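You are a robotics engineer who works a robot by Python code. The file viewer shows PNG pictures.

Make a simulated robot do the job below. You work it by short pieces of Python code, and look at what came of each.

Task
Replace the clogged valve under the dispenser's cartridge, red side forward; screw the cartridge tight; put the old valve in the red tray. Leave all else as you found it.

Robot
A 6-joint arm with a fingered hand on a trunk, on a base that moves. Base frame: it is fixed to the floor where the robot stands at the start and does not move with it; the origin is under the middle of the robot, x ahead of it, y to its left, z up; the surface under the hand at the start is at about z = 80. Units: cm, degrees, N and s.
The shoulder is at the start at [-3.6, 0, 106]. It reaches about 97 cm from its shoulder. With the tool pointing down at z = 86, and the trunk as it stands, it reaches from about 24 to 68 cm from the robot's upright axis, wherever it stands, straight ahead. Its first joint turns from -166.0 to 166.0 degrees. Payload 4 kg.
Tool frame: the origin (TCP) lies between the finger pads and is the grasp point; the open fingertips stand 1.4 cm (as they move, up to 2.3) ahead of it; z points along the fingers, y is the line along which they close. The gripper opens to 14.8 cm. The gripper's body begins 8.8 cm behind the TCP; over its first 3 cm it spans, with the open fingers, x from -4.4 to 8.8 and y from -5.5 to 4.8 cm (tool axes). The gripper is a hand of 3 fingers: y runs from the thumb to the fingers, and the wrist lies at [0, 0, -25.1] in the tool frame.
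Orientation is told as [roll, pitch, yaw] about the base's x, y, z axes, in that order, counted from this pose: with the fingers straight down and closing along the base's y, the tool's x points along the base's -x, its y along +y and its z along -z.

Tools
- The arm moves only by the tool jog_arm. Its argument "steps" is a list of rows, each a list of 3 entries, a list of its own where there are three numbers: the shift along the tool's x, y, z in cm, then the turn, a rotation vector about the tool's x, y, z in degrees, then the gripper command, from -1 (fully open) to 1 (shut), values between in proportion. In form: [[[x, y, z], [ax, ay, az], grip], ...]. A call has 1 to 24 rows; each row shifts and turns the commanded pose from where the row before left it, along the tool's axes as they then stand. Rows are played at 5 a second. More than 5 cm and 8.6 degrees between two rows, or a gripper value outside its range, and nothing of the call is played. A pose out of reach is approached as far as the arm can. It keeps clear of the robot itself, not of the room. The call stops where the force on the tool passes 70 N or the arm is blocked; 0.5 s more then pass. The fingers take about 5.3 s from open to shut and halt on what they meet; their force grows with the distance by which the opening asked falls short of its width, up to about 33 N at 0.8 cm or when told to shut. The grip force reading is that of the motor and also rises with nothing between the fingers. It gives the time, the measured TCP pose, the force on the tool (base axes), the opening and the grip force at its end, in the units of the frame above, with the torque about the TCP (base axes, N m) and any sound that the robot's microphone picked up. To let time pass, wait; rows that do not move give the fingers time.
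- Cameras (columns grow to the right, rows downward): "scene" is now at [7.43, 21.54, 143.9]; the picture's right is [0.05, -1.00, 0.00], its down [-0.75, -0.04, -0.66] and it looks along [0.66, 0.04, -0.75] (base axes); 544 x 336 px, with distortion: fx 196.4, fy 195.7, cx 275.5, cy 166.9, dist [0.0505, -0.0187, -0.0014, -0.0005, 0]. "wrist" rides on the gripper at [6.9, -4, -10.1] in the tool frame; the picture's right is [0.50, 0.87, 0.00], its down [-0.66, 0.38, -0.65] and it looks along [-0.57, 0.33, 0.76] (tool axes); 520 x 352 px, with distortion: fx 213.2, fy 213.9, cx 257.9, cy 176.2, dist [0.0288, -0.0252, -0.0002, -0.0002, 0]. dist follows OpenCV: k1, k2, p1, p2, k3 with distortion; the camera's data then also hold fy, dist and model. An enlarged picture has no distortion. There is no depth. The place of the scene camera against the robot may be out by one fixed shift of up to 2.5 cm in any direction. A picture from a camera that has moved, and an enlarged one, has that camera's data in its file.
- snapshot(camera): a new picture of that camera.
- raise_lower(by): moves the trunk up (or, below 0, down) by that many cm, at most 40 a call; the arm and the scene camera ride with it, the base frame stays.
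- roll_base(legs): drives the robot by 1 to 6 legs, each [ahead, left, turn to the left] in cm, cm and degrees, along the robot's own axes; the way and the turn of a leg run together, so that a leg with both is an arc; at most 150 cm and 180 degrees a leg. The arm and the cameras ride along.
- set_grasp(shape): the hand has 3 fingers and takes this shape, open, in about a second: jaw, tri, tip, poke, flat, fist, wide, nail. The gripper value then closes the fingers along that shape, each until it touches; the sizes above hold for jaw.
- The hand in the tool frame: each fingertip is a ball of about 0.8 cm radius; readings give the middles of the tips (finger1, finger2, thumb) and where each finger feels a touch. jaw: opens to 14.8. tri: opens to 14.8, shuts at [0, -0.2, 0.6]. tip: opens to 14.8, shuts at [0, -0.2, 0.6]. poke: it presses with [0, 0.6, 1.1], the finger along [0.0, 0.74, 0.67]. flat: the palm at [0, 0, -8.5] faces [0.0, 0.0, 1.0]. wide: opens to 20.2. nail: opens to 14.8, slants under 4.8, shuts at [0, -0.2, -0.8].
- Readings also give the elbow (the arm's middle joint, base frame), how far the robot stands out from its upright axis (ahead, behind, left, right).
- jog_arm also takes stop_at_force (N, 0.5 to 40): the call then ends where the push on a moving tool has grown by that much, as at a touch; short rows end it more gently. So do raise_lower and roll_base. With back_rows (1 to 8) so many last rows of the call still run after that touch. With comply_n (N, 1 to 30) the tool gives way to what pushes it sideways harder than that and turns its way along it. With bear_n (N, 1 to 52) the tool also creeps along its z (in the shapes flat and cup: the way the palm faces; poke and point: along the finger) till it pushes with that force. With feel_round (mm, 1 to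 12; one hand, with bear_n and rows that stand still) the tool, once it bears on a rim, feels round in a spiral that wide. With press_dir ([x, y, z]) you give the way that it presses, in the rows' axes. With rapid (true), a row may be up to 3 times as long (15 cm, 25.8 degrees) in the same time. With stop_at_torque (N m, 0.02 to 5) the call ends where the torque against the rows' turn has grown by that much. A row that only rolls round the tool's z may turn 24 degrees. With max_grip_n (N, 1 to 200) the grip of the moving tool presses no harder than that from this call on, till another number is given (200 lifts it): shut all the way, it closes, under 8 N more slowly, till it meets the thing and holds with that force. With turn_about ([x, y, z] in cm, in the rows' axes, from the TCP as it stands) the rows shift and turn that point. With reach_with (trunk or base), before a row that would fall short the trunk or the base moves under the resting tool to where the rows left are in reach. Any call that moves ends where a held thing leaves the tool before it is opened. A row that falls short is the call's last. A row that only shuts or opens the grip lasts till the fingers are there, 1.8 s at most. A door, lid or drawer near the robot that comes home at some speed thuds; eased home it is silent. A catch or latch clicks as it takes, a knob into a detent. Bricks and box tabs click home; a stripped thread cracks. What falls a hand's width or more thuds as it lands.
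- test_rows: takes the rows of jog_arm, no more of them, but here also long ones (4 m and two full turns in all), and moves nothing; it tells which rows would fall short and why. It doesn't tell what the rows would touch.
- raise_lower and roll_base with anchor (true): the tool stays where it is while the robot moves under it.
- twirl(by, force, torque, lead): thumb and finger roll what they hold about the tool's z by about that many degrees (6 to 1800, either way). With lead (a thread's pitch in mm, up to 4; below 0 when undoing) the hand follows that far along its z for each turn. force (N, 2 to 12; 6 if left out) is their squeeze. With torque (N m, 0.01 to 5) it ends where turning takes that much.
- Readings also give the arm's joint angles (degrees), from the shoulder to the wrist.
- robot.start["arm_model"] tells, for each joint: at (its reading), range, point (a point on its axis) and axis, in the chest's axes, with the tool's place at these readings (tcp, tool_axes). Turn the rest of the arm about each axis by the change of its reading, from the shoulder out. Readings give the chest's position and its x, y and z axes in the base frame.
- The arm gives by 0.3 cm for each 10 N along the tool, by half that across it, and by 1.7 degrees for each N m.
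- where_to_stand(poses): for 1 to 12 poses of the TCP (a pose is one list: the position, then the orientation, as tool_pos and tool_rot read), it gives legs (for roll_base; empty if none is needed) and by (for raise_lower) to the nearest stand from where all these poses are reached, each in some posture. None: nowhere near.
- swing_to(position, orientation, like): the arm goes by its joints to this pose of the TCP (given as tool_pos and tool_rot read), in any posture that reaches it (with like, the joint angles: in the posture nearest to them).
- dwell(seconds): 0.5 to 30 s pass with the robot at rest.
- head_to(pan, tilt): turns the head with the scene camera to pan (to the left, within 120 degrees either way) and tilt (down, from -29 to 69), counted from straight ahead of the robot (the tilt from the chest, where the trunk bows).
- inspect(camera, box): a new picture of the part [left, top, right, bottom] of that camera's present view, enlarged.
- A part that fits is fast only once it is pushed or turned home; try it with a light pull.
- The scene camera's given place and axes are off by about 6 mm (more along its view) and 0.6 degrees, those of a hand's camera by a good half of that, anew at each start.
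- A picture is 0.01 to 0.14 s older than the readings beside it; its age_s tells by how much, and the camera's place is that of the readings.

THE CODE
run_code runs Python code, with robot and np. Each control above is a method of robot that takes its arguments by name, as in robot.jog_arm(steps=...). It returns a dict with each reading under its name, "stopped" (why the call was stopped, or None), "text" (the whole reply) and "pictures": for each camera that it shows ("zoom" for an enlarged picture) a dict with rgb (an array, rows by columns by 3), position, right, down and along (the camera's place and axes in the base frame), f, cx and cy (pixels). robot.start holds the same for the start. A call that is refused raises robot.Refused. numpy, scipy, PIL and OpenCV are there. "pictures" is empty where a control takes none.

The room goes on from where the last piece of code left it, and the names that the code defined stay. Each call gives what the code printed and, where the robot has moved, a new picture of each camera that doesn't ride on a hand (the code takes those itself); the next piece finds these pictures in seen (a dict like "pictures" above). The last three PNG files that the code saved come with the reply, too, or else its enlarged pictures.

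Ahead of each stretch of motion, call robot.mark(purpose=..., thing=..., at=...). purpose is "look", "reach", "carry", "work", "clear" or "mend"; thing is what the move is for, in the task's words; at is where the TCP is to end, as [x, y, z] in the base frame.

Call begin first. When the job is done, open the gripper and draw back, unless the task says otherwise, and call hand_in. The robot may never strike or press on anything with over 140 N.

Request:
begin()

```text
The code runs in /workdir/runs/start0.
clock: 0.0
tool_pos: [33.87, 7.17, 115.3]
tool_rot: [0.0, 0.0, 0.0]
wrist_force: [-0.2, -0.3, 0.0]
wrist_torque: [-0.05, -0.02, -0.04]
finger_gap: 14.78
finger_force: 0.0
shape: jaw
fingertips: [[7.06, 4.1, 0.57], [-7.11, 4.09, 0.62], [-0.01, -8.17, 0.55]]
joint angles: [-13.2, -10.3, 0.0, 101.8, -2.3, 78.7, -76.6]
elbow: [-0.13, -0.91, 143.45]
trunk travel left (down, up): [-21.2, 10.5]
robot x, y, heading: [-0.04, 0.18, -0.2]
stands out: [42.1, 30.6, 33.0, 26.0]
chest position: [-6.56, -0.04, 106.44]
chest axes: [[0.9847, 0.0, -0.1745], [0.0, 1.0, 0.0], [0.1745, 0.0, 0.9847]]
head pan, tilt: [3.1, 48.4]
at 0 s; pictures: scene
```

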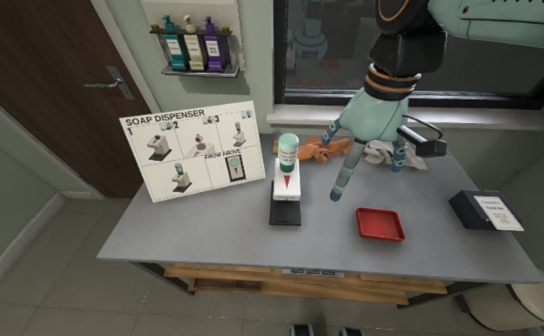

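```python
from PIL import Image
import cv2
def save(p,name,scale=1):
    im=Image.fromarray(p['rgb'])
    if scale!=1: im=im.resize((int(im.width*scale),int(im.height*scale)),Image.LANCZOS)
    im.save(name)
print(robot.start.keys())
print(robot.start['arm_model'])
r=robot.inspect(camera='scene',box=[112,90,275,210]); z1=r['pictures']['zoom']; save(z1,'a.png'); print(r['text'], z1['rgb'].shape)
r=robot.inspect(camera='scene',box=[240,120,340,235]); z2=r['pictures']['zoom']; save(z2,'b.png')
r=robot.inspect(camera='scene',box=[430,170,544,250]); z3=r['pictures']['zoom']; save(z3,'c.png')
print({k:v for k,v in z1.items() if k!='rgb'})
```

```text
dict_keys(['stopped', 'text', 'clock', 'tool_pos', 'tool_rot', 'wrist_force', 'wrist_torque', 'finger_gap', 'finger_force', 'shape', 'fingertips', 'joint angles', 'elbow', 'trunk travel left (down, up)', 'robot x, y, heading', 'stands out', 'chest position', 'chest axes', 'head pan, tilt', 'pictures', 'arm_model'])
{'at': [-13.16, -10.32, 0.0, 101.79, -2.32, 78.74, -76.58], 'range': [[-164.0, 164.0], [-84.0, 118.0], [0.0, 0.0], [2.0, 147.0], [-164.0, 164.0], [-115.0, 115.0], [-172.0, 172.0]], 'point': [[3.0, 0.0, -16.75], [3.0, 0.0, 0.0], [1.04, -0.46, 11.05], [0.11, -0.68, 37.52], [10.97, 1.86, 41.03], [33.85, 7.21, 40.43], [35.07, 7.21, 33.54]], 'axis': [[0.0, 0.0, -1.0], [-0.2277, 0.9737, 0.0], [0.0, 0.0, 0.0], [-0.2277, 0.9737, 0.0], [0.9734, 0.2276, -0.0256], [-0.2285, 0.9727, -0.0405], [0.1747, 0.0, -0.9846]], 'slides': [False, False, False, False, False, False, False], 'tcp': [38.23, 7.21, 15.75], 'tool_axes': [[-0.9846, 0.0, -0.1747], [0.0, 1.0, 0.0], [0.1747, 0.0, -0.9846]]}
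2.78 times; it has an f, cx and cy of its own (333, 544, 3)
{'position': array([  7.43,  21.54, 143.9 ]), 'right': array([ 0.0548, -0.9985,  0.    ]), 'down': array([-0.7472, -0.041 , -0.6634]), 'along': array([ 0.6624,  0.0363, -0.7483]), 'f': 546.0, 'cx': 493.9, 'cy': 212.6, 'age_s': 0.04}
at 0 s; pictures: a.png, b.png, c.png
```

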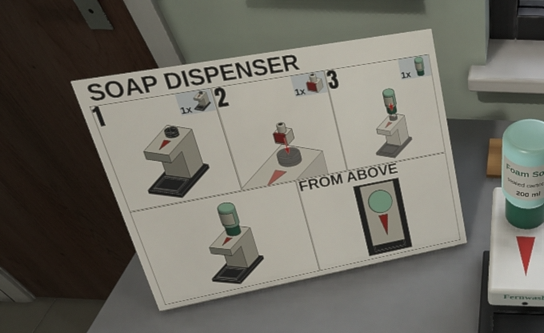

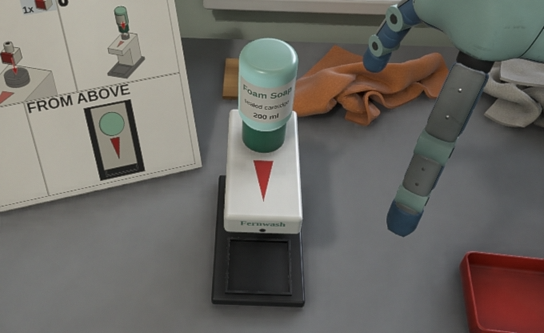

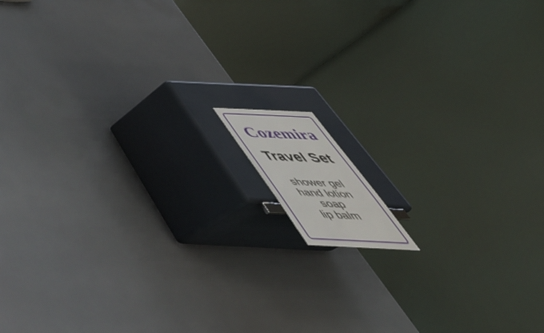

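```python
r=robot.inspect(camera='scene',box=[170,105,230,160]); z1=r['pictures']['zoom']; save(z1,'a.png',2); print(r['text'], z1['rgb'].shape)
r=robot.inspect(camera='scene',box=[265,115,445,190]); z2=r['pictures']['zoom']; save(z2,'b.png',2)
r=robot.snapshot(camera='wrist'); w0=r['pictures']['wrist']; save(w0,'c.png',2)
print({k:v for k,v in w0.items() if k!='rgb'})
```

```text
6.07 times; it has an f, cx and cy of its own (333, 544, 3)
{'position': array([ 27.  ,   3.14, 125.32]), 'right': array([-5.010e-01,  8.654e-01,  3.000e-04]), 'down': array([0.6543, 0.3786, 0.6547]), 'along': array([ 0.5664,  0.3282, -0.7559]), 'f': 213.2, 'cx': 257.9, 'cy': 176.2, 'fy': 213.9, 'dist': array([ 0.0288, -0.0252, -0.0002, -0.0002,  0.    ]), 'model': 'radial', 'age_s': 0.026}
at 0 s; pictures: a.png, b.png, c.png
```

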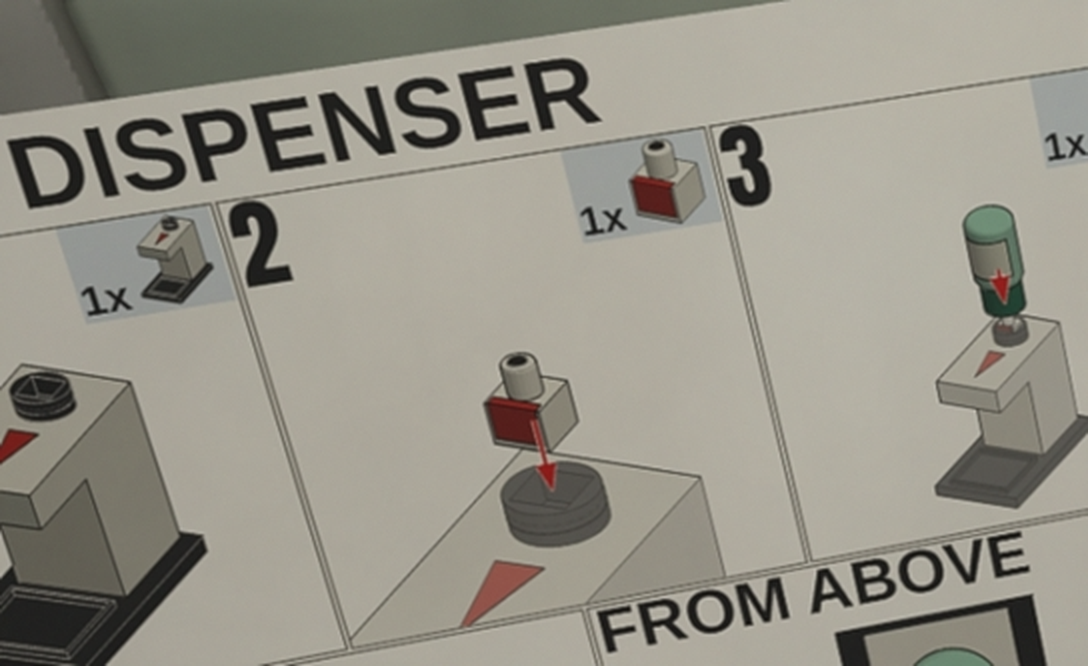

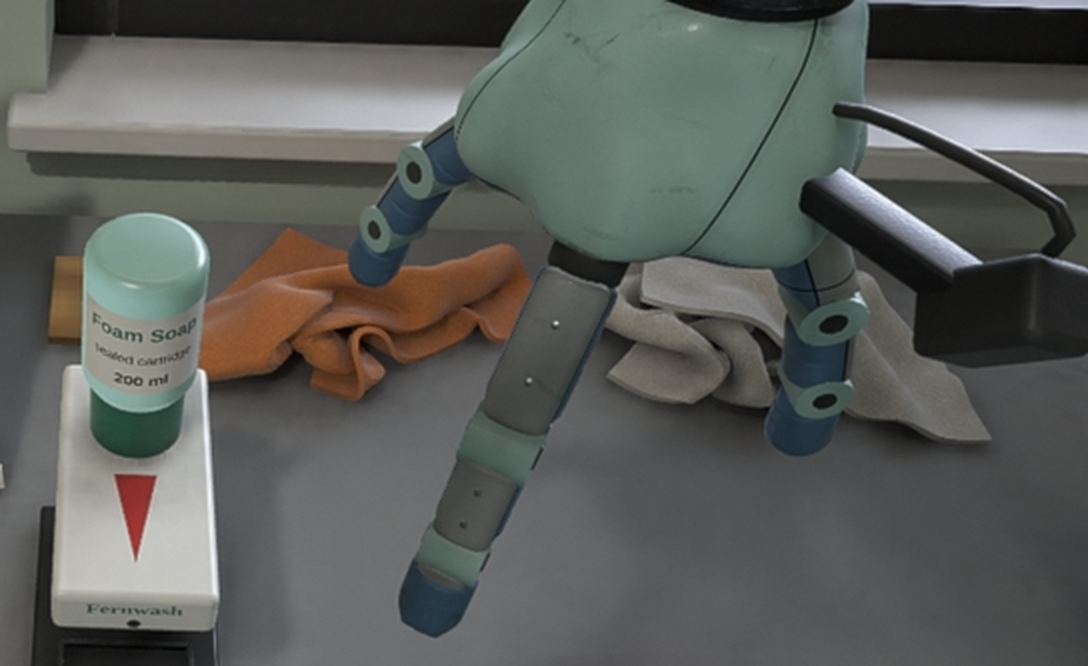

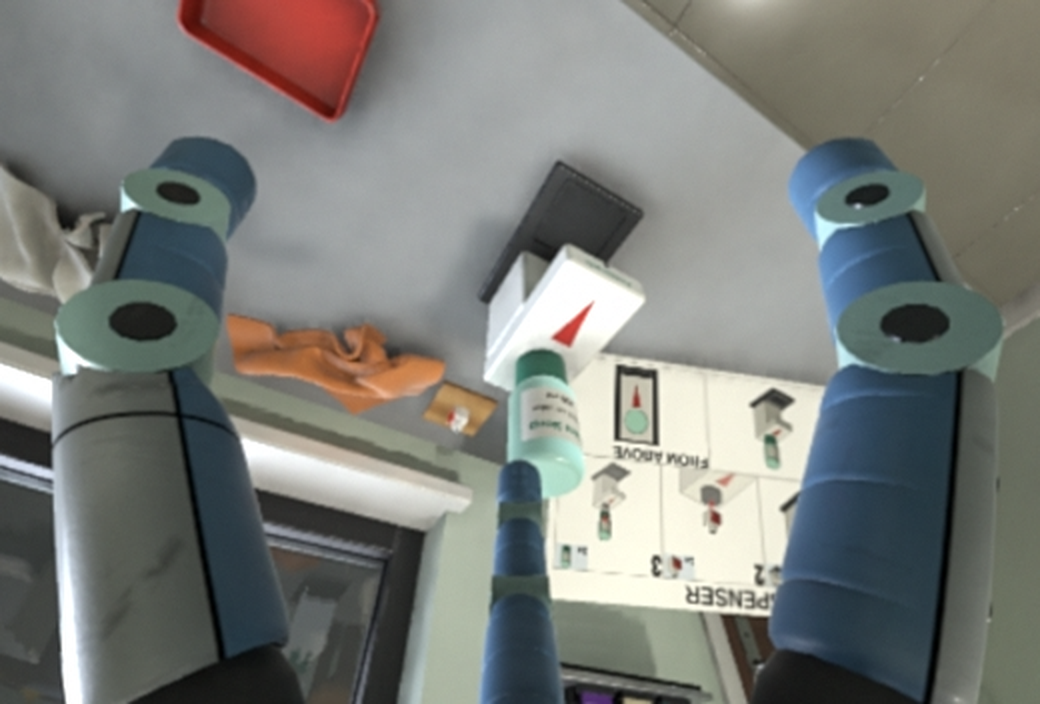

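```python
r=robot.inspect(camera='wrist',box=[190,175,270,230]); zv=r['pictures']['zoom']; save(zv,'a.png',2); print(r['text'], zv['rgb'].shape)
r=robot.inspect(camera='wrist',box=[190,70,370,260]); zd=r['pictures']['zoom']; save(zd,'b.png',2)
r=robot.inspect(camera='scene',box=[240,125,340,232]); zs=r['pictures']['zoom']; save(zs,'c.png',2)
for z in (zv,zd,zs): print({k:v for k,v in z.items() if k!='rgb'}, z['rgb'].shape)
```

```text
6.46 times; it has an f, cx and cy of its own (353, 520, 3)
{'position': array([ 27.  ,   3.14, 125.32]), 'right': array([-5.010e-01,  8.654e-01,  3.000e-04]), 'down': array([0.6543, 0.3786, 0.6547]), 'along': array([ 0.5664,  0.3282, -0.7559]), 'f': 1376.6, 'cx': 439.6, 'cy': 7.6, 'age_s': 0.026} (353, 520, 3)
{'position': array([ 27.  ,   3.14, 125.32]), 'right': array([-5.010e-01,  8.654e-01,  3.000e-04]), 'down': array([0.6543, 0.3786, 0.6547]), 'along': array([ 0.5664,  0.3282, -0.7559]), 'f': 399.1, 'cx': 218.9, 'cy': 197.1, 'age_s': 0.026} (353, 520, 3)
{'position': array([  7.43,  21.54, 143.9 ]), 'right': array([ 0.0548, -0.9985,  0.    ]), 'down': array([-0.7472, -0.041 , -0.6634]), 'along': array([ 0.6624,  0.0363, -0.7483]), 'f': 610.6, 'cx': 227.2, 'cy': 130.3, 'age_s': 0.04} (333, 544, 3)
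at 0 s; pictures: a.png, b.png, c.png
```

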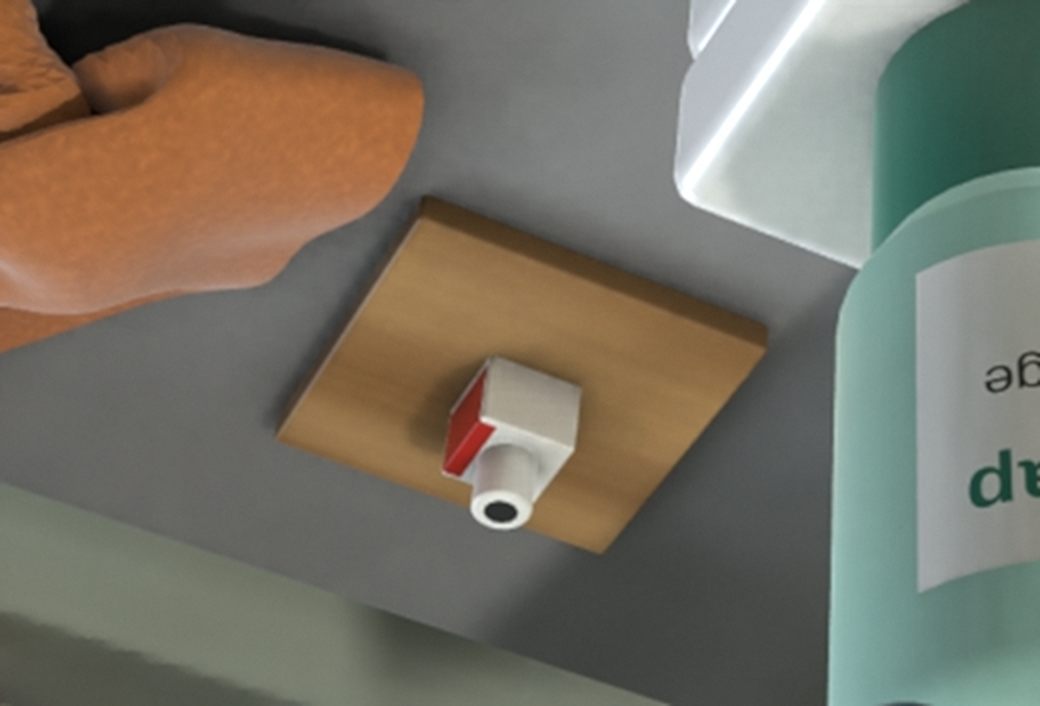

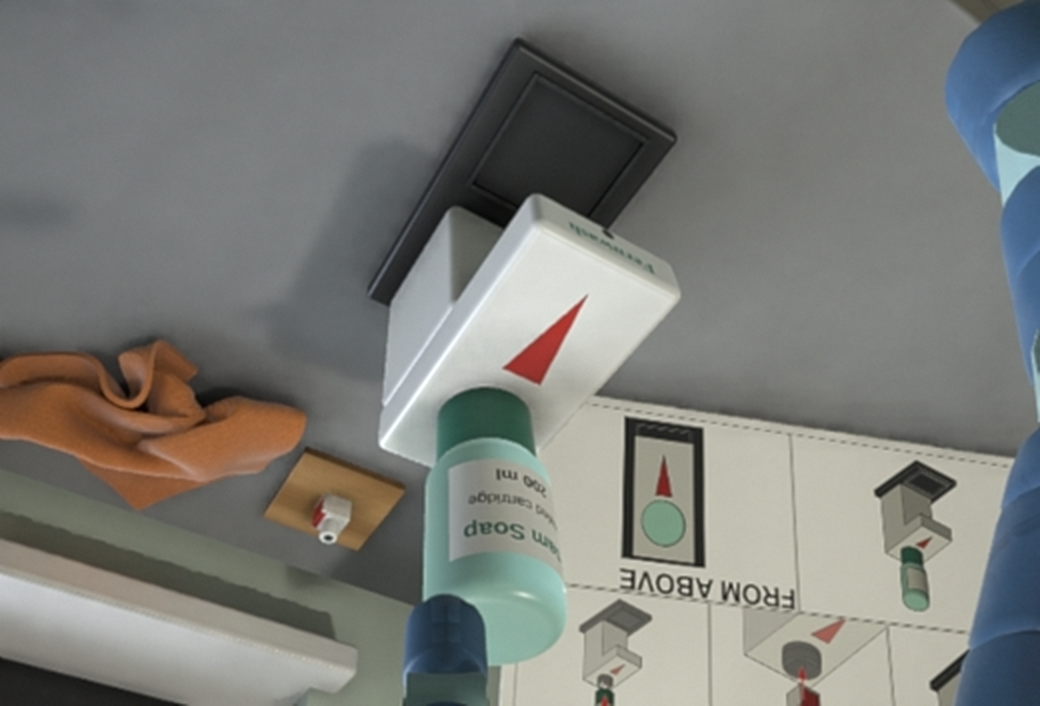

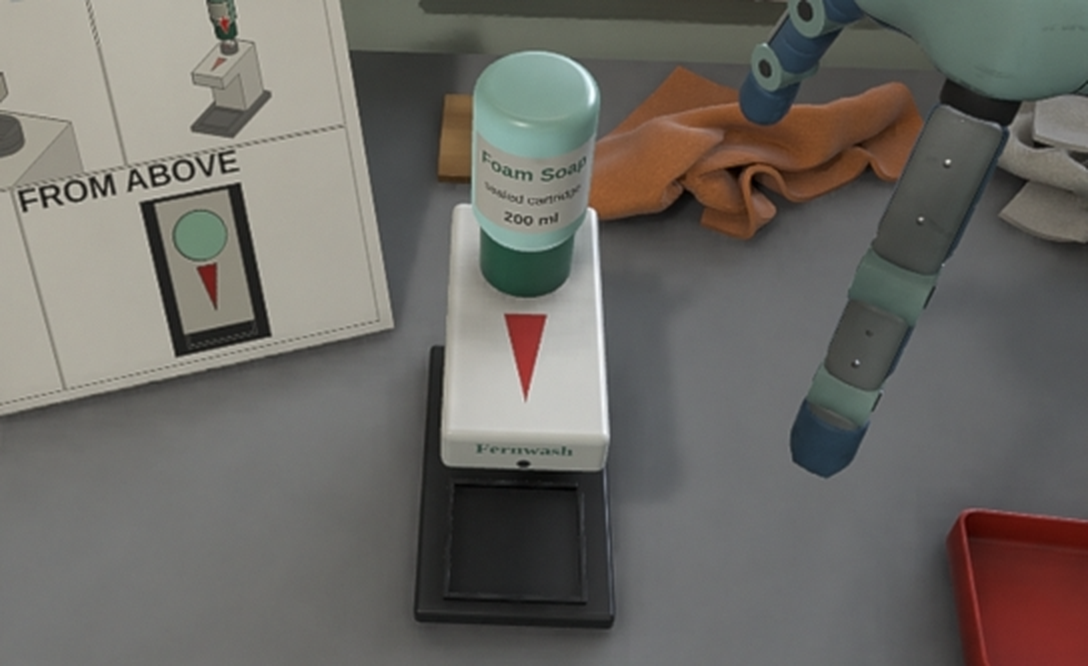

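```python
from scipy.spatial.transform import Rotation as Rot
np.set_printoptions(precision=2,suppress=True,linewidth=150)
def ray(p,u,v,s=2):
    u=(u+0.5)/s-0.5; v=(v+0.5)/s-0.5
    fy=p.get('fy',p['f'])
    if 'dist' in p:
        K=np.array([[p['f'],0,p['cx']],[0,fy,p['cy']],[0,0,1]])
        x,y=cv2.undistortPoints(np.array([[[u,v]]],float),K,np.array(p['dist'],float))[0,0]
    else:
        x=(u-p['cx'])/p['f']; y=(v-p['cy'])/fy
    d=np.array(p['right'])*x+np.array(p['down'])*y+np.array(p['along'])
    return np.array(p['position'],float),d/np.linalg.norm(d)
def onz(p,u,v,z,s=2):
    o,d=ray(p,u,v,s); return o+d*(z-o[2])/d[2]
def tri(*rs):
    A=np.zeros((3,3));b=np.zeros(3)
    for o,d in rs:
        M=np.eye(3)-np.outer(d,d);A+=M;b+=M@o
    x=np.linalg.solve(A,b)
    return x,[round(float(np.linalg.norm(np.cross(x-o,d))),2) for o,d in rs]
def proj(p,X,s=2):
    d=np.array(X,float)-p['position']
    x=d@p['right']/(d@p['along']);y=d@p['down']/(d@p['along'])
    if 'dist' in p:
        k1,k2,p1,p2,k3=p['dist'];r2=x*x+y*y;g=1+k1*r2+k2*r2*r2
        x,y=x*g+2*p1*x*y+p2*(r2+2*x*x),y*g+p1*(r2+2*y*y)+2*p2*x*y
    return np.array([(x*p['f']+p['cx']+.5)*s-.5,(y*p.get('fy',p['f'])+p['cy']+.5)*s-.5])
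pairs={'arrow tip':((588,293),(525,403)),'arrow R(-y)':((502,368),(546,315)),'arrow L':((540,385),(505,313)),
'base front -y':((519,40),(613,617)),'base front +y':((676,136),(415,612)),
'drip -y':((536,72),(586,602)),'drip +y':((645,141),(444,598)),
'cloth corner':((140,509),(680,67)),
'board near +y':((405,488),(438,176)),'board far +y':((358,550),(445,95))}
for k,(a,b) in pairs.items(): print(k,*tri(ray(zd,*a),ray(zs,*b)))
for k,uv in {'n-':(421,218),'n+':(767,347),'f+':(603,553),'f-':(277,437)}.items(): print(k,onz(zv,*uv,80.8))
for k,uv in {'bl':(494,358),'br':(580,388)}.items(): print(k,onz(zv,*uv,80.8))
for z in (82.5,83,83.5):
  for k,uv in {'tl':(481,418),'tr':(575,451),'tfl':(443,471)}.items(): print(k,onz(zv,*uv,z))
for z in (84,84.5,85,85.5):print(onz(zv,501,511,z))
```

```text
arrow tip [41.9  19.86 94.07] [0.4, 0.4]
arrow R(-y) [47.82 18.9  93.81] [0.33, 0.33]
arrow L [47.6  21.06 94.11] [0.33, 0.33]
base front -y [37.15 14.13 80.68] [0.67, 0.67]
base front +y [37.06 25.1  80.28] [0.6, 0.6]
drip -y [37.92 15.71 80.95] [0.55, 0.55]
drip +y [38.09 23.62 80.3 ] [0.47, 0.47]
cloth corner [87.24  7.29 78.64] [0.32, 0.32]
board near +y [73.16 26.41 78.66] [0.41, 0.41]
board far +y [82.35 26.47 78.95] [0.29, 0.29]
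n- [70.9  16.46 80.8 ]
n+ [70.76 25.38 80.8 ]
f+ [79.76 25.47 80.8 ]
f- [79.69 16.49 80.8 ]
bl [74.38 19.91 80.8 ]
br [74.32 22.16 80.8 ]
tl [74.64 19.88 82.5 ]
tr [74.6  22.32 82.5 ]
tfl [76.85 19.9  82.5 ]
tl [74.08 19.69 83.  ]
tr [74.05 22.1  83.  ]
tfl [76.27 19.71 83.  ]
tl [73.52 19.49 83.5 ]
tr [73.49 21.88 83.5 ]
tfl [75.69 19.51 83.5 ]
[75.76 21.09 84.  ]
[75.17 20.88 84.5 ]
[74.58 20.66 85.  ]
[73.99 20.44 85.5 ]
at 0 s; pictures: none, as the robot has not moved
```

```python
R0=np.diag([-1.,1,-1])
def Rof(rpy): return Rot.from_euler('xyz',rpy,degrees=True).as_matrix()@R0
def tips(r): return np.array(r['tool_pos'])+np.array(r['fingertips'])@Rof(r['tool_rot']).T
from PIL import ImageDraw
def over(p,pts,name,s=2,rad=None):
    im=Image.fromarray(p['rgb']); im=im.resize((im.width*s,im.height*s),Image.LANCZOS); d=ImageDraw.Draw(im)
    for X in pts:
        u,v=proj(p,X,s); 
        d.line([u-4,v,u+4,v],fill='yellow');d.line([u,v-4,u,v+4],fill='yellow')
        if rad:
            q=rad*p['f']*s/((np.array(X)-p['position'])@p['along']); d.ellipse([u-q,v-q,u+q,v+q],outline='red')
    im.save(name)
S=robot.start
r=robot.inspect(camera='scene',box=[300,110,430,210]); zf=r['pictures']['zoom']
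over(zf,tips(S),'a.png',rad=0.8)
over(w0,tips(S),'b.png',rad=0.8)
print([proj(zf,t) for t in tips(S)])
save(S['pictures']['scene'],'c.png',2)
```

```text
[array([391.48, 580.11]), array([321.98, 220.87]), array([773.32, 395.24])]
at 0 s; pictures: a.png, b.png, c.png
```

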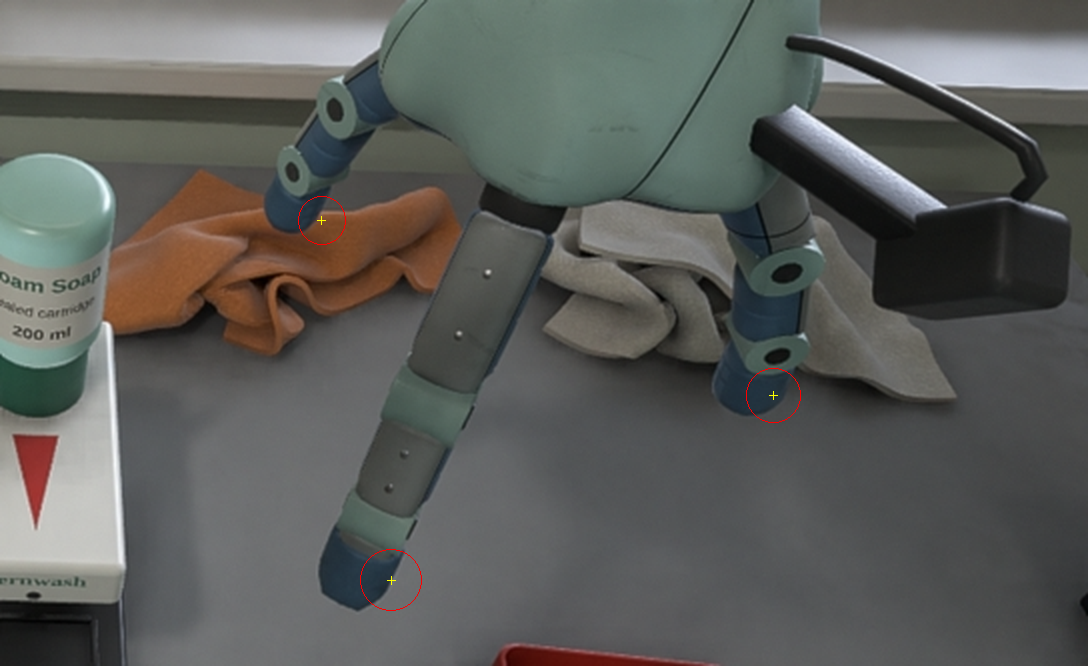

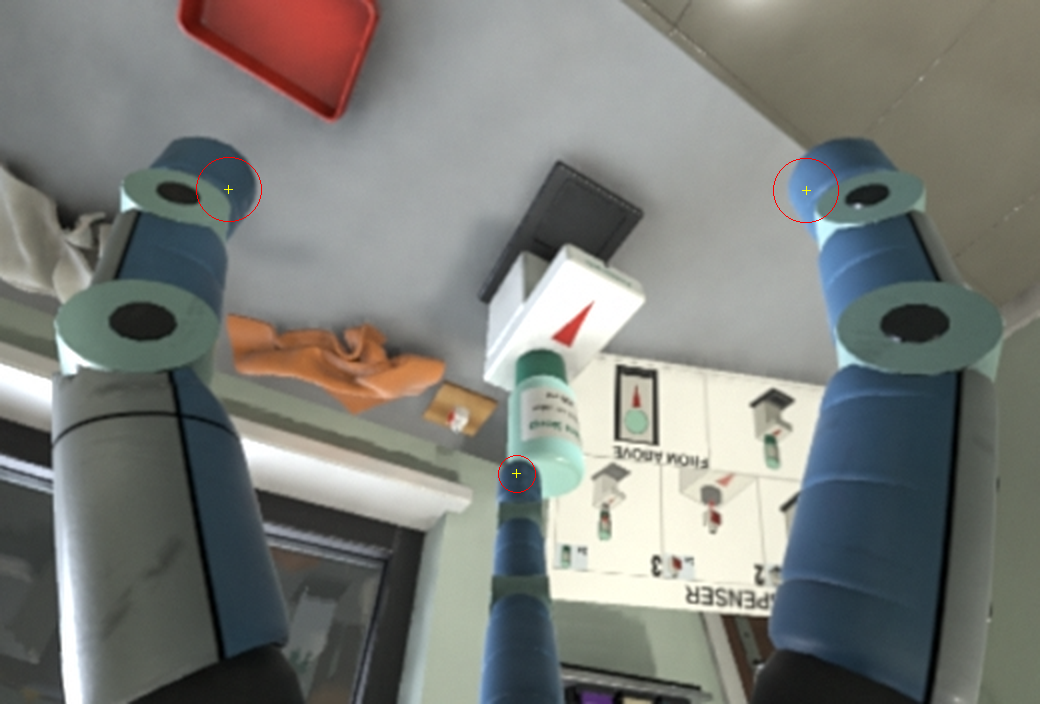

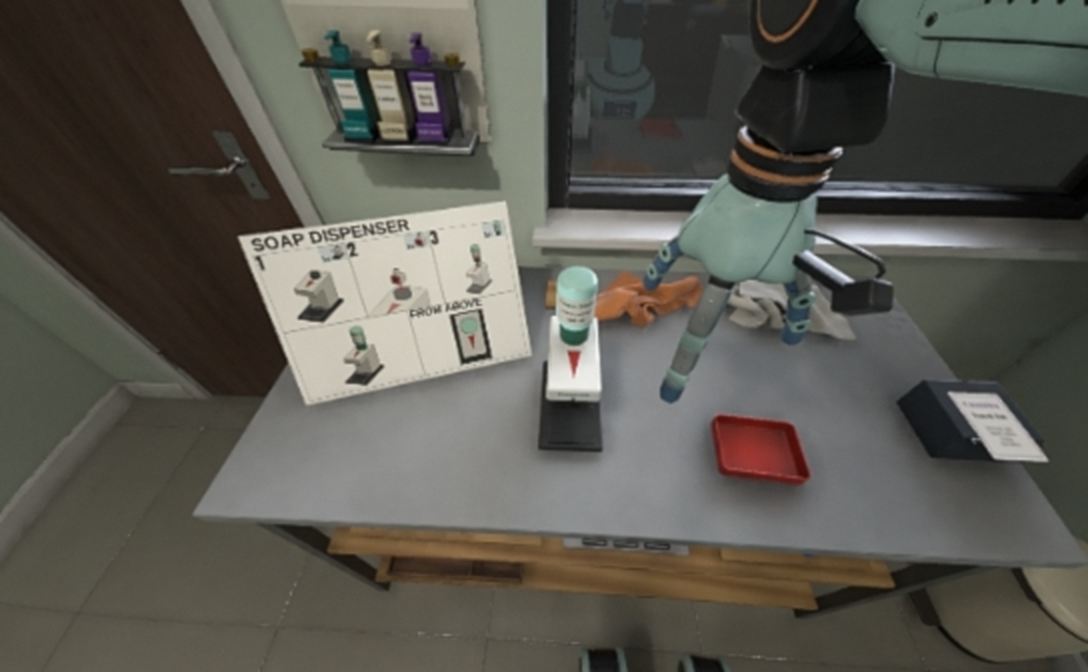

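```python
from scipy.optimize import least_squares
def adj(p,t,w=(0,0,0)):
    q=dict(p); Rm=Rot.from_rotvec(w,degrees=True).as_matrix()
    q['position']=np.array(p['position'])+t
    for k in ('right','down','along'): q[k]=Rm@np.array(p[k])
    return q
tp=tips(S); tpo=[(360,577),(293,207),(745,388)]
def res(x):
    out=[]
    a=adj(zs,x[:3],x[3:6]); b=adj(zd,x[6:9],x[9:12]); c=adj(zf,x[:3],x[3:6])
    for k,(ua,ub) in pairs.items():
        X,_=tri(ray(b,*ua),ray(a,*ub))
        out+=list((proj(b,X)-ua)/2)+list((proj(a,X)-ub)/2)
        if k=='cloth corner': out.append((X[2]-80.2)/.5)
        if k.startswith('board'): out.append((X[2]-80.8)/.5)
        if k.startswith('base'): out.append((X[2]-81)/.6)
    for t,o in zip(tp,tpo): out+=list((proj(c,t)-o)/8)
    out+=list(x[:3]/1.5)+list(x[3:6]/.5)+list(x[6:9]/.3)+list(x[9:]/.3)
    return np.array(out)
sol=least_squares(res,np.zeros(12)); x=sol.x; print(x,sol.cost)
cal=x.copy()
A=adj(zs,x[:3],x[3:6]); B=adj(zd,x[6:9],x[9:12])
for k,(a,b) in pairs.items(): print(k,*tri(ray(B,*a),ray(A,*b)))
Sx=adj(S['pictures']['scene'],x[:3],x[3:6])
for k,uv,z in [('tray',(760,452),80.5),('tray c',(714,416),82.5),('tray c',(793,421),82.5),('tray c',(809,482),82.5),('tray c',(719,474),82.5),('table',(195,515),80),('table',(1080,564),80),('sheet',(532,356),80),('sheet',(306,404),80),('back',(535,268),80)]: print(k,onz(Sx,*uv,z))
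print('collar front',onz(A,525,296,94.3),'collar',onz(A,481,262,94.3),onz(A,571,264,94.3))
print(onz(B,438,425,94.3),onz(B,531,420,94.3),onz(B,485,387,94.3))
```

```text
[-0.12 -0.89  0.12 -0.03  0.34  0.2   0.16  0.1  -0.12  0.11 -0.1  -0.13] 7.4642298907607785
arrow tip [41.27 19.21 94.99] [0.0, 0.0]
arrow R(-y) [46.89 18.25 94.91] [0.03, 0.03]
arrow L [46.73 20.36 95.12] [0.03, 0.03]
base front -y [36.74 13.71 81.55] [0.12, 0.12]
base front +y [36.7  24.51 81.03] [0.06, 0.06]
drip -y [37.48 15.25 81.87] [0.0, 0.0]
drip +y [37.68 23.03 81.14] [0.07, 0.07]
cloth corner [83.94  7.14 81.02] [0.03, 0.03]
board near +y [71.5  25.62 80.09] [0.02, 0.02]
board far +y [80.28 25.65 80.46] [0.08, 0.08]
tray [ 38.5  -12.69  80.5 ]
tray c [43.73 -5.69 82.5 ]
tray c [ 43.63 -18.87  82.5 ]
tray c [ 33.06 -17.62  82.5 ]
tray c [33.38 -4.23 82.5 ]
table [23.76 75.41 80.  ]
table [ 24.33 -53.03  80.  ]
sheet [57.09 27.57 80.  ]
sheet [43.47 68.1  80.  ]
back [85.47 29.38 80.  ]
collar front [48.57 19.33 94.3 ] collar [50.81 21.75 94.3 ] [50.95 16.89 94.3 ]
[52.3  17.74 94.3 ] [49.54 21.82 94.3 ] [48.81 18.49 94.3 ]
at 0 s; pictures: none, as the robot has not moved
```

```python
def circ(c,r,z,n=48): return [np.array([c[0]+r*np.cos(a),c[1]+r*np.sin(a),z]) for a in np.linspace(0,2*np.pi,n+1)]
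def overl(p,lines,name,s=2):
    im=Image.fromarray(p['rgb']); im=im.resize((im.width*s,im.height*s),Image.LANCZOS); d=ImageDraw.Draw(im)
    for L in lines: d.line([tuple(proj(p,X,s)) for X in L],fill='yellow')
    im.save(name)
def zoom(cam,box): return robot.inspect(camera=cam,box=[int(round(b)) for b in box])['pictures']['zoom']
def SC(p): return adj(p,cal[:3],cal[3:6])
def WC(p): return adj(p,cal[6:9],cal[9:12])
zc=SC(zoom('scene',[260,128,316,182])); zw=WC(zoom('wrist',[235,170,310,255]))
c=(50.2,19.3)
L=[circ(c,2.25,95.1),circ(c,2.7,99.5),circ(c,2.7,106.5)]
overl(zc,L,'a.png');overl(zw,L,'b.png')
```

```text
at 0 s; pictures: a.png, b.png
```

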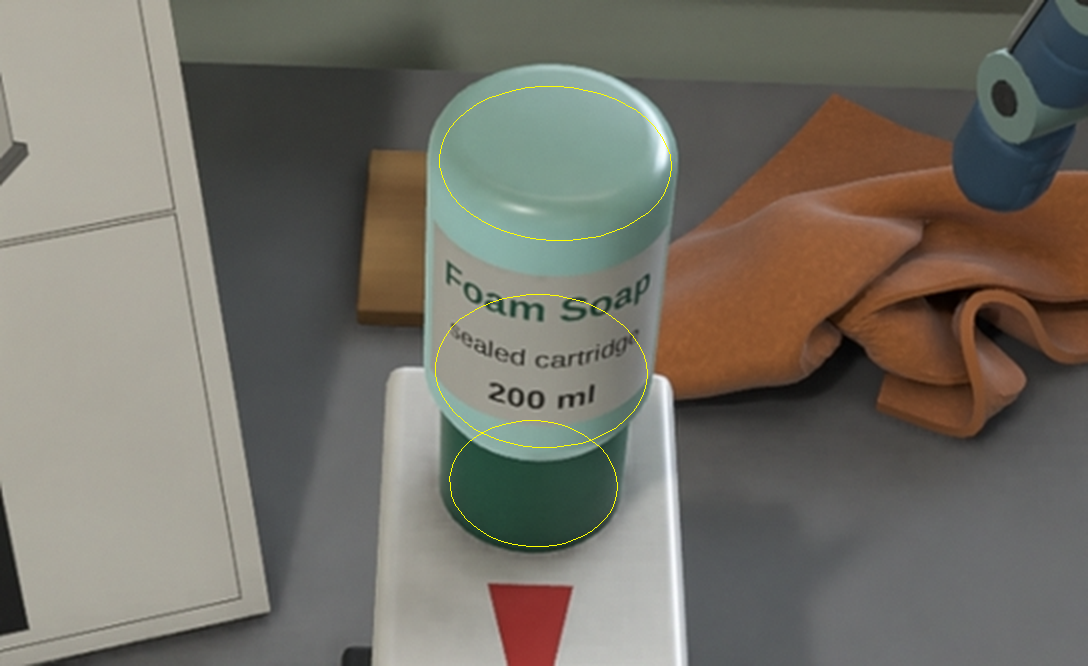

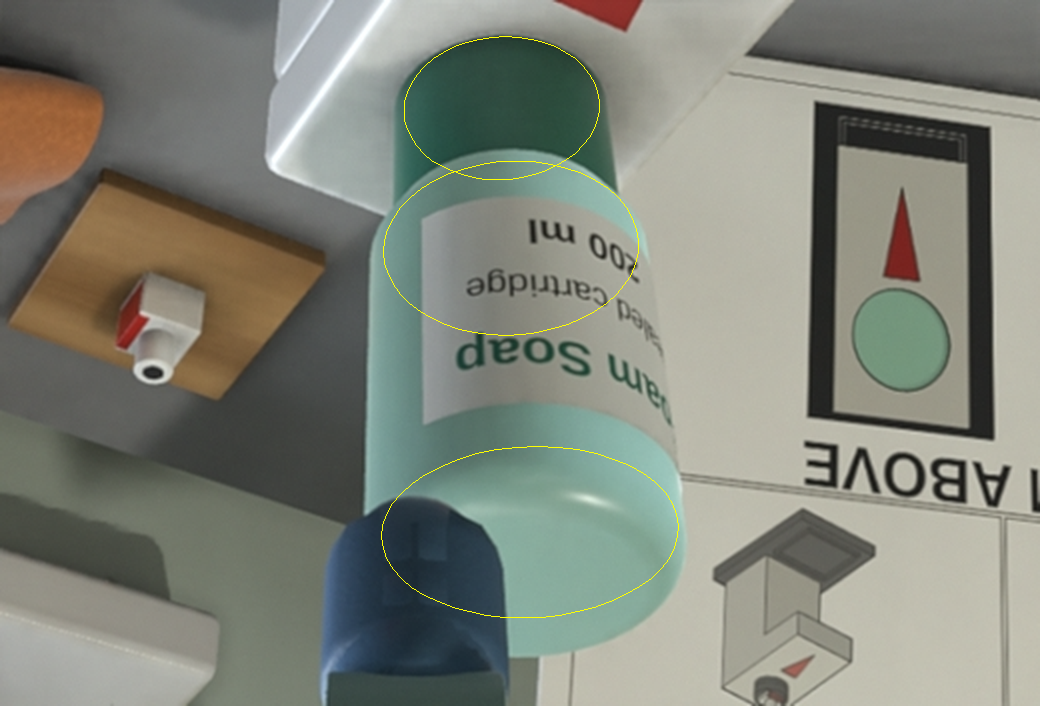

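```python
W0=WC(w0)
print('sill corner',tri(ray(W0,470,492),ray(Sx,533,245)))
P=[]
for a,b in [((625,417),(175,357)),((703,427),(271,337)),((704,567),(242,183)),((623,556),(140,201))]:
    pass
for a,b in [((625,417),(271,337)),((703,427),(175,357)),((704,567),(140,201)),((623,556),(242,183))]:
    X,e=tri(ray(B,*a),ray(A,*b));P.append(X);print(X,e)
for a,b in [((778,405),(362,357)),((712,517),(398,281)),((768,575),(356,253))]:
    X,e=tri(ray(W0,*a),ray(Sx,*b));P.append(X);print(X,e)
P+= [onz(Sx,532,356,80),onz(Sx,306,404,80)]
P=np.array(P);m=P.mean(0);n=np.linalg.svd(P-m)[2][2];print(n,(P-m)@n)
for uv in [(505,202),(239,235),(532,356)]:
    o,d=ray(Sx,*uv);print(o+d*((m-o)@n)/(d@n))
print(robot.where_to_stand(poses=[[75,21,84,0,0,0],[75,21,103,0,0,0],[50.4,19.3,112,0,0,0],[50.4,19.3,97,0,0,-90],[38.5,-12,84,0,0,0]])['text'])
print(robot.where_to_stand(poses=[[75,21,84,0,0,0]])['text'])
save(zoom('scene',[225,70,315,160]),'a.png',2)
save(zoom('scene',[135,120,185,165]),'b.png',2)
save(zoom('scene',[230,250,420,336]),'c.png',2)
```

```text
sill corner (array([89.57, 30.03, 84.36]), [0.29, 0.29])
[54.93 35.32 81.51] [0.12, 0.12]
[52.95 41.18 81.43] [0.04, 0.04]
[57.95 42.81 90.46] [0.04, 0.04]
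[59.6 36.8 90.7] [0.03, 0.03]
[48.58 57.19 86.11] [1.44, 1.44]
[59.61 51.13 97.22] [0.23, 0.23]
[ 58.18  55.48 104.04] [0.12, 0.12]
[-0.85 -0.3   0.44] [ 0.3   0.16 -0.62 -0.09  1.04 -1.6   1.28  0.15 -0.61]
[ 69.66  32.4  107.34]
[ 56.13  70.97 107.91]
[57.2  27.58 79.86]
legs: [[15.0, 15.0, 0.0]]
by: 0.0
legs: [[15.0, 15.0, 0.0]]
by: 0.0
at 0 s; pictures: scene, a.png, b.png, c.png
```

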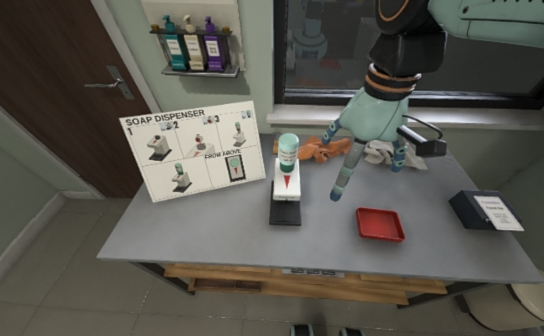

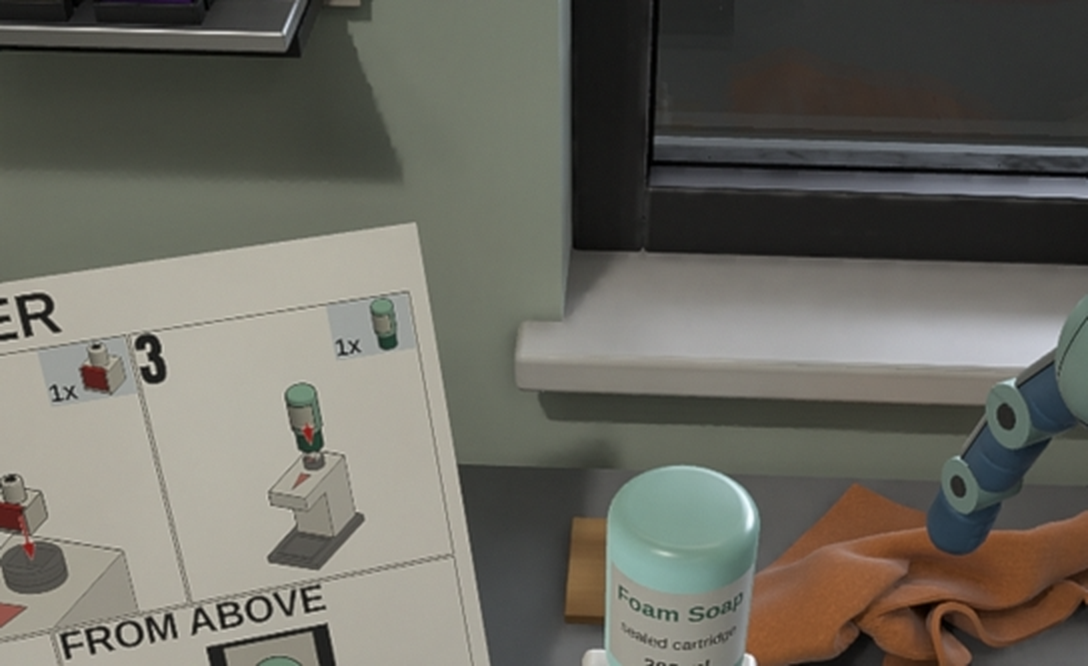

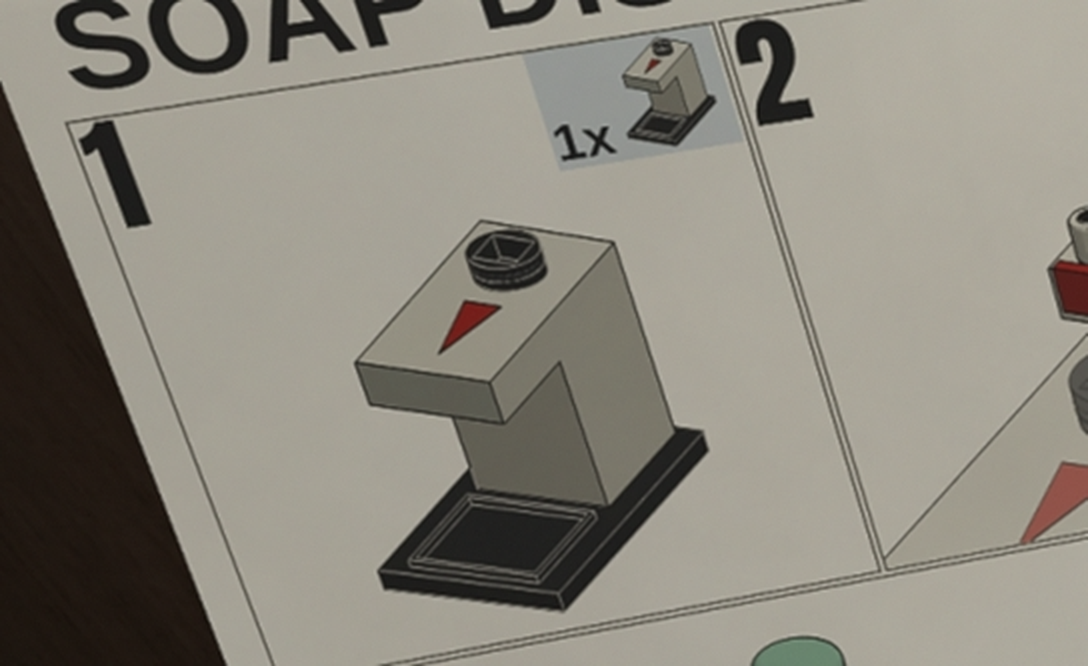

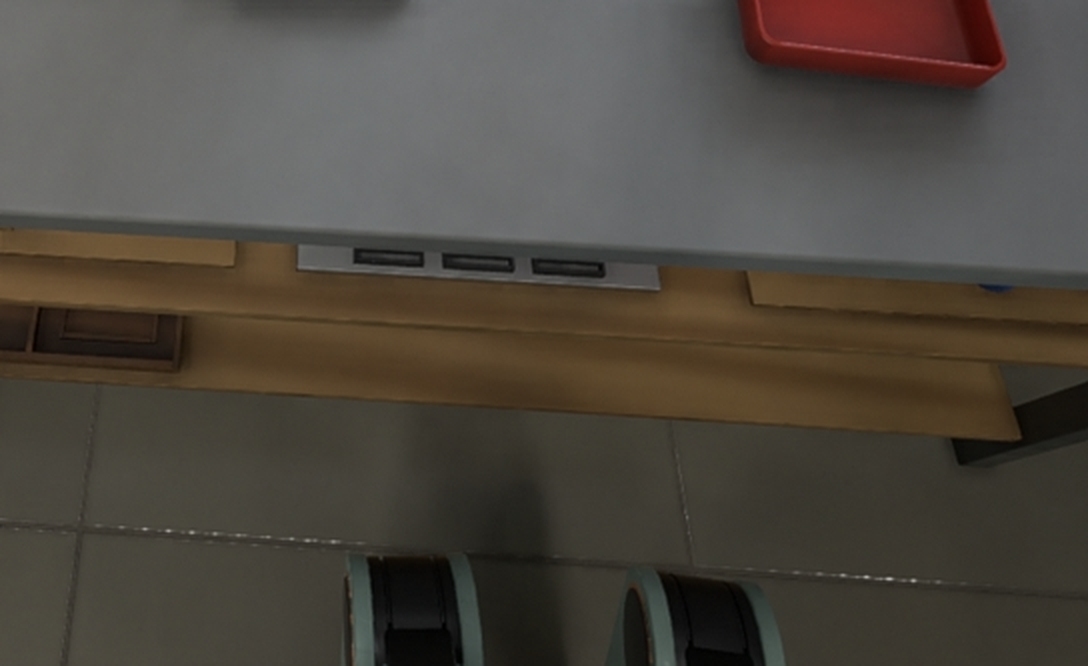

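```python
robot.mark(purpose='reach',thing='cartridge',at=[43.9,22.2,115.3])
r=robot.roll_base(legs=[[10,15,0]]); print(r['text']); cur=r
```

```text
clock: 2.0
tool_pos: [43.57, 22.04, 115.36]
tool_rot: [0.0, 0.1, 0.2]
wrist_force: [-1.0, -0.9, 0.6]
wrist_torque: [0.02, -0.02, -0.02]
finger_gap: 14.78
finger_force: 0.0
shape: jaw
fingertips: [[7.06, 4.1, 0.57], [-7.11, 4.09, 0.62], [-0.01, -8.17, 0.55]]
joint angles: [-13.2, -10.3, 0.0, 101.8, -2.3, 78.8, -76.6]
elbow: [9.87, 13.92, 143.53]
trunk travel left (down, up): [-21.2, 10.5]
robot x, y, heading: [9.86, 15.0, 0.2]
stands out: [42.0, 30.6, 33.0, 26.0]
chest position: [3.26, 14.75, 106.51]
chest axes: [[0.9847, 0.0031, -0.1742], [-0.0031, 1.0, 0.0005], [0.1742, 0.0, 0.9847]]
head pan, tilt: [3.1, 48.4]
at 2 s; pictures: scene
```

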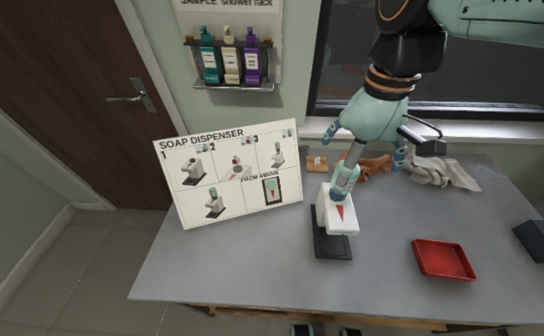

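```python
def snap(cam): return robot.snapshot(camera=cam)['pictures'][cam]
def zat(cam,X,half):
    p=snap(cam); q=SC(p) if cam=='scene' else p
    u,v=proj(q,X,1); H,Wd=p['rgb'].shape[:2]; hv=half*H/Wd
    u=min(max(u,half),Wd-half); v=min(max(v,hv),H-hv)
    return zoom(cam,[u-half,v-hv,u+half,v+hv])
w1=snap('wrist'); s1=snap('scene'); st1=cur
w1d=zat('wrist',[47,19.3,99],130); save(w1d,'a.png',2)
w1v=zat('wrist',[75,21,82],43); save(w1,'b.png',2)
s1v=zat('scene',[75,21,82],45); save(s1v,'c.png',2)
s1d=zat('scene',[45,19,90],70)
```

```text
at 2 s; pictures: a.png, b.png, c.png
```

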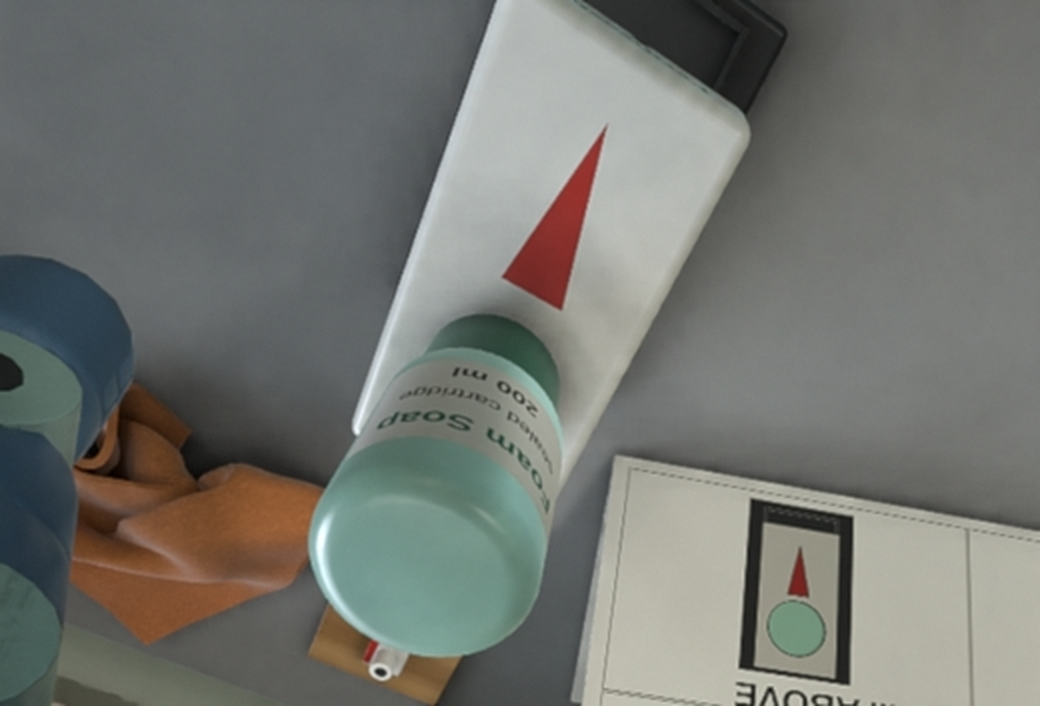

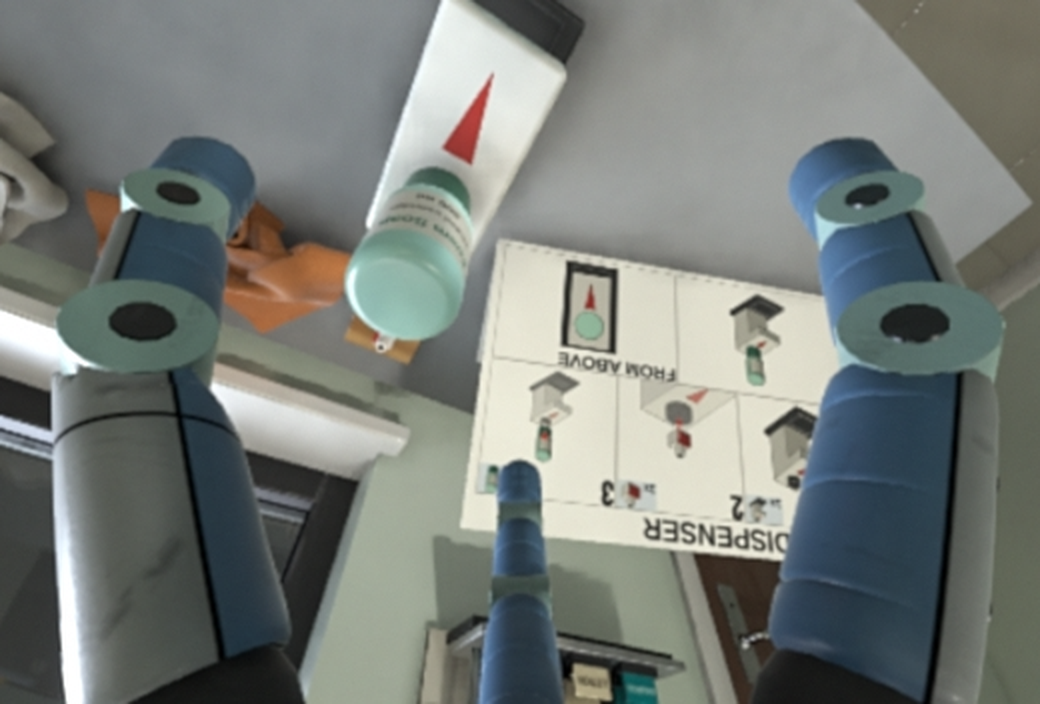

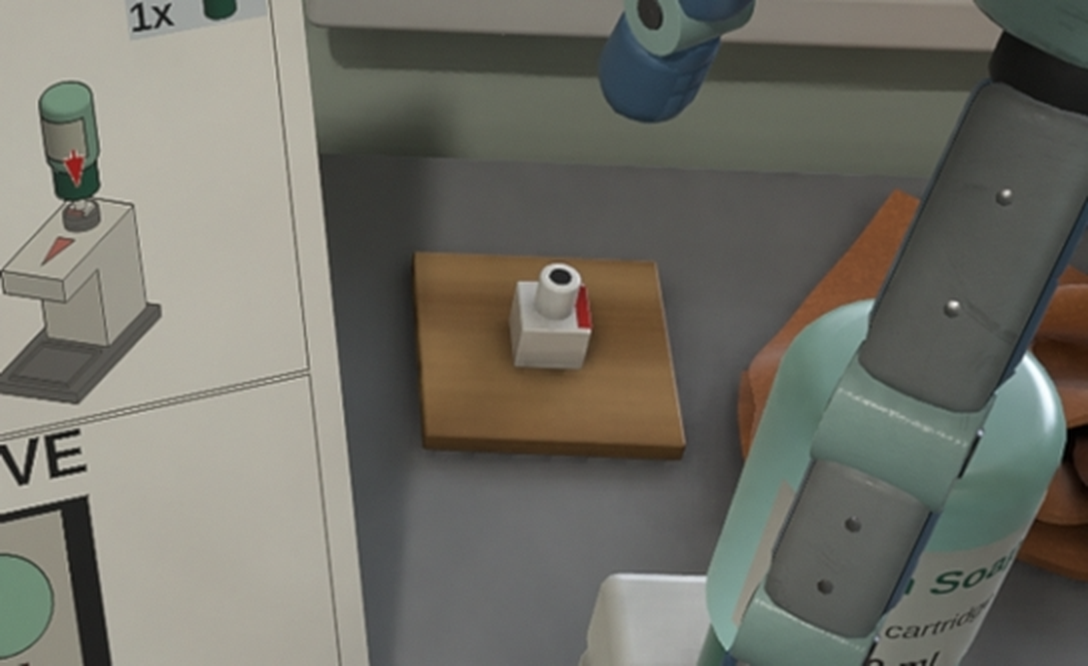

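```python
save(s1d,'a.png',2); save(w1v,'b.png',2); save(s1,'c.png',2)
def arrow(p,approx):
    # subpixel corners of the red arrow by line fits
    im=cv2.GaussianBlur(p['rgb'].astype(np.float32),(0,0),0.6); g=im[...,1]
    from scipy.ndimage import map_coordinates
    C=(np.array(approx,float)+.5)/2-.5
    for it in range(2):
        Ls=[]
        for i in range(3):
            a,b=C[i],C[(i+1)%3]; t=(b-a)/np.linalg.norm(b-a); n=np.array([-t[1],t[0]])
            if n@(C[(i+2)%3]-a)>0:n=-n
            pts=[]
            for s in np.linspace(.25,.75,25) if i==1 else (np.linspace(.3,.9,25) if i==0 else np.linspace(.1,.7,25)):
                ks=np.linspace(-2.5,2.5,51); Q=a+(b-a)*s+ks[:,None]*n
                v=map_coordinates(g,[Q[:,1],Q[:,0]],order=1); d=np.clip(np.gradient(v),0,None)**2
                pts.append(a+(b-a)*s+n*(d@ks)/d.sum())
            pts=np.array(pts);m=pts.mean(0);nn=np.linalg.svd(pts-m)[2][1];Ls.append((nn,nn@m))
        C=np.array([np.linalg.solve(np.array([Ls[i-1][0],Ls[i][0]]),[Ls[i-1][1],Ls[i][1]]) for i in range(3)])
    return (C+.5)*2-.5
print(arrow(w1d,[(607,123),(502,277),(562,311)]))
print(arrow(zd,[(588,293),(502,368),(540,385)]))
print(arrow(zs,[(525,403),(546,315),(505,313)]))
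```

```text
[[606.43 124.55]
 [501.2  276.65]
 [561.14 310.45]]
[[587.01 294.6 ]
 [502.07 367.7 ]
 [539.4  384.36]]
[[525.15 401.37]
 [546.28 314.33]
 [503.63 313.28]]
at 2 s; pictures: a.png, b.png, c.png
```

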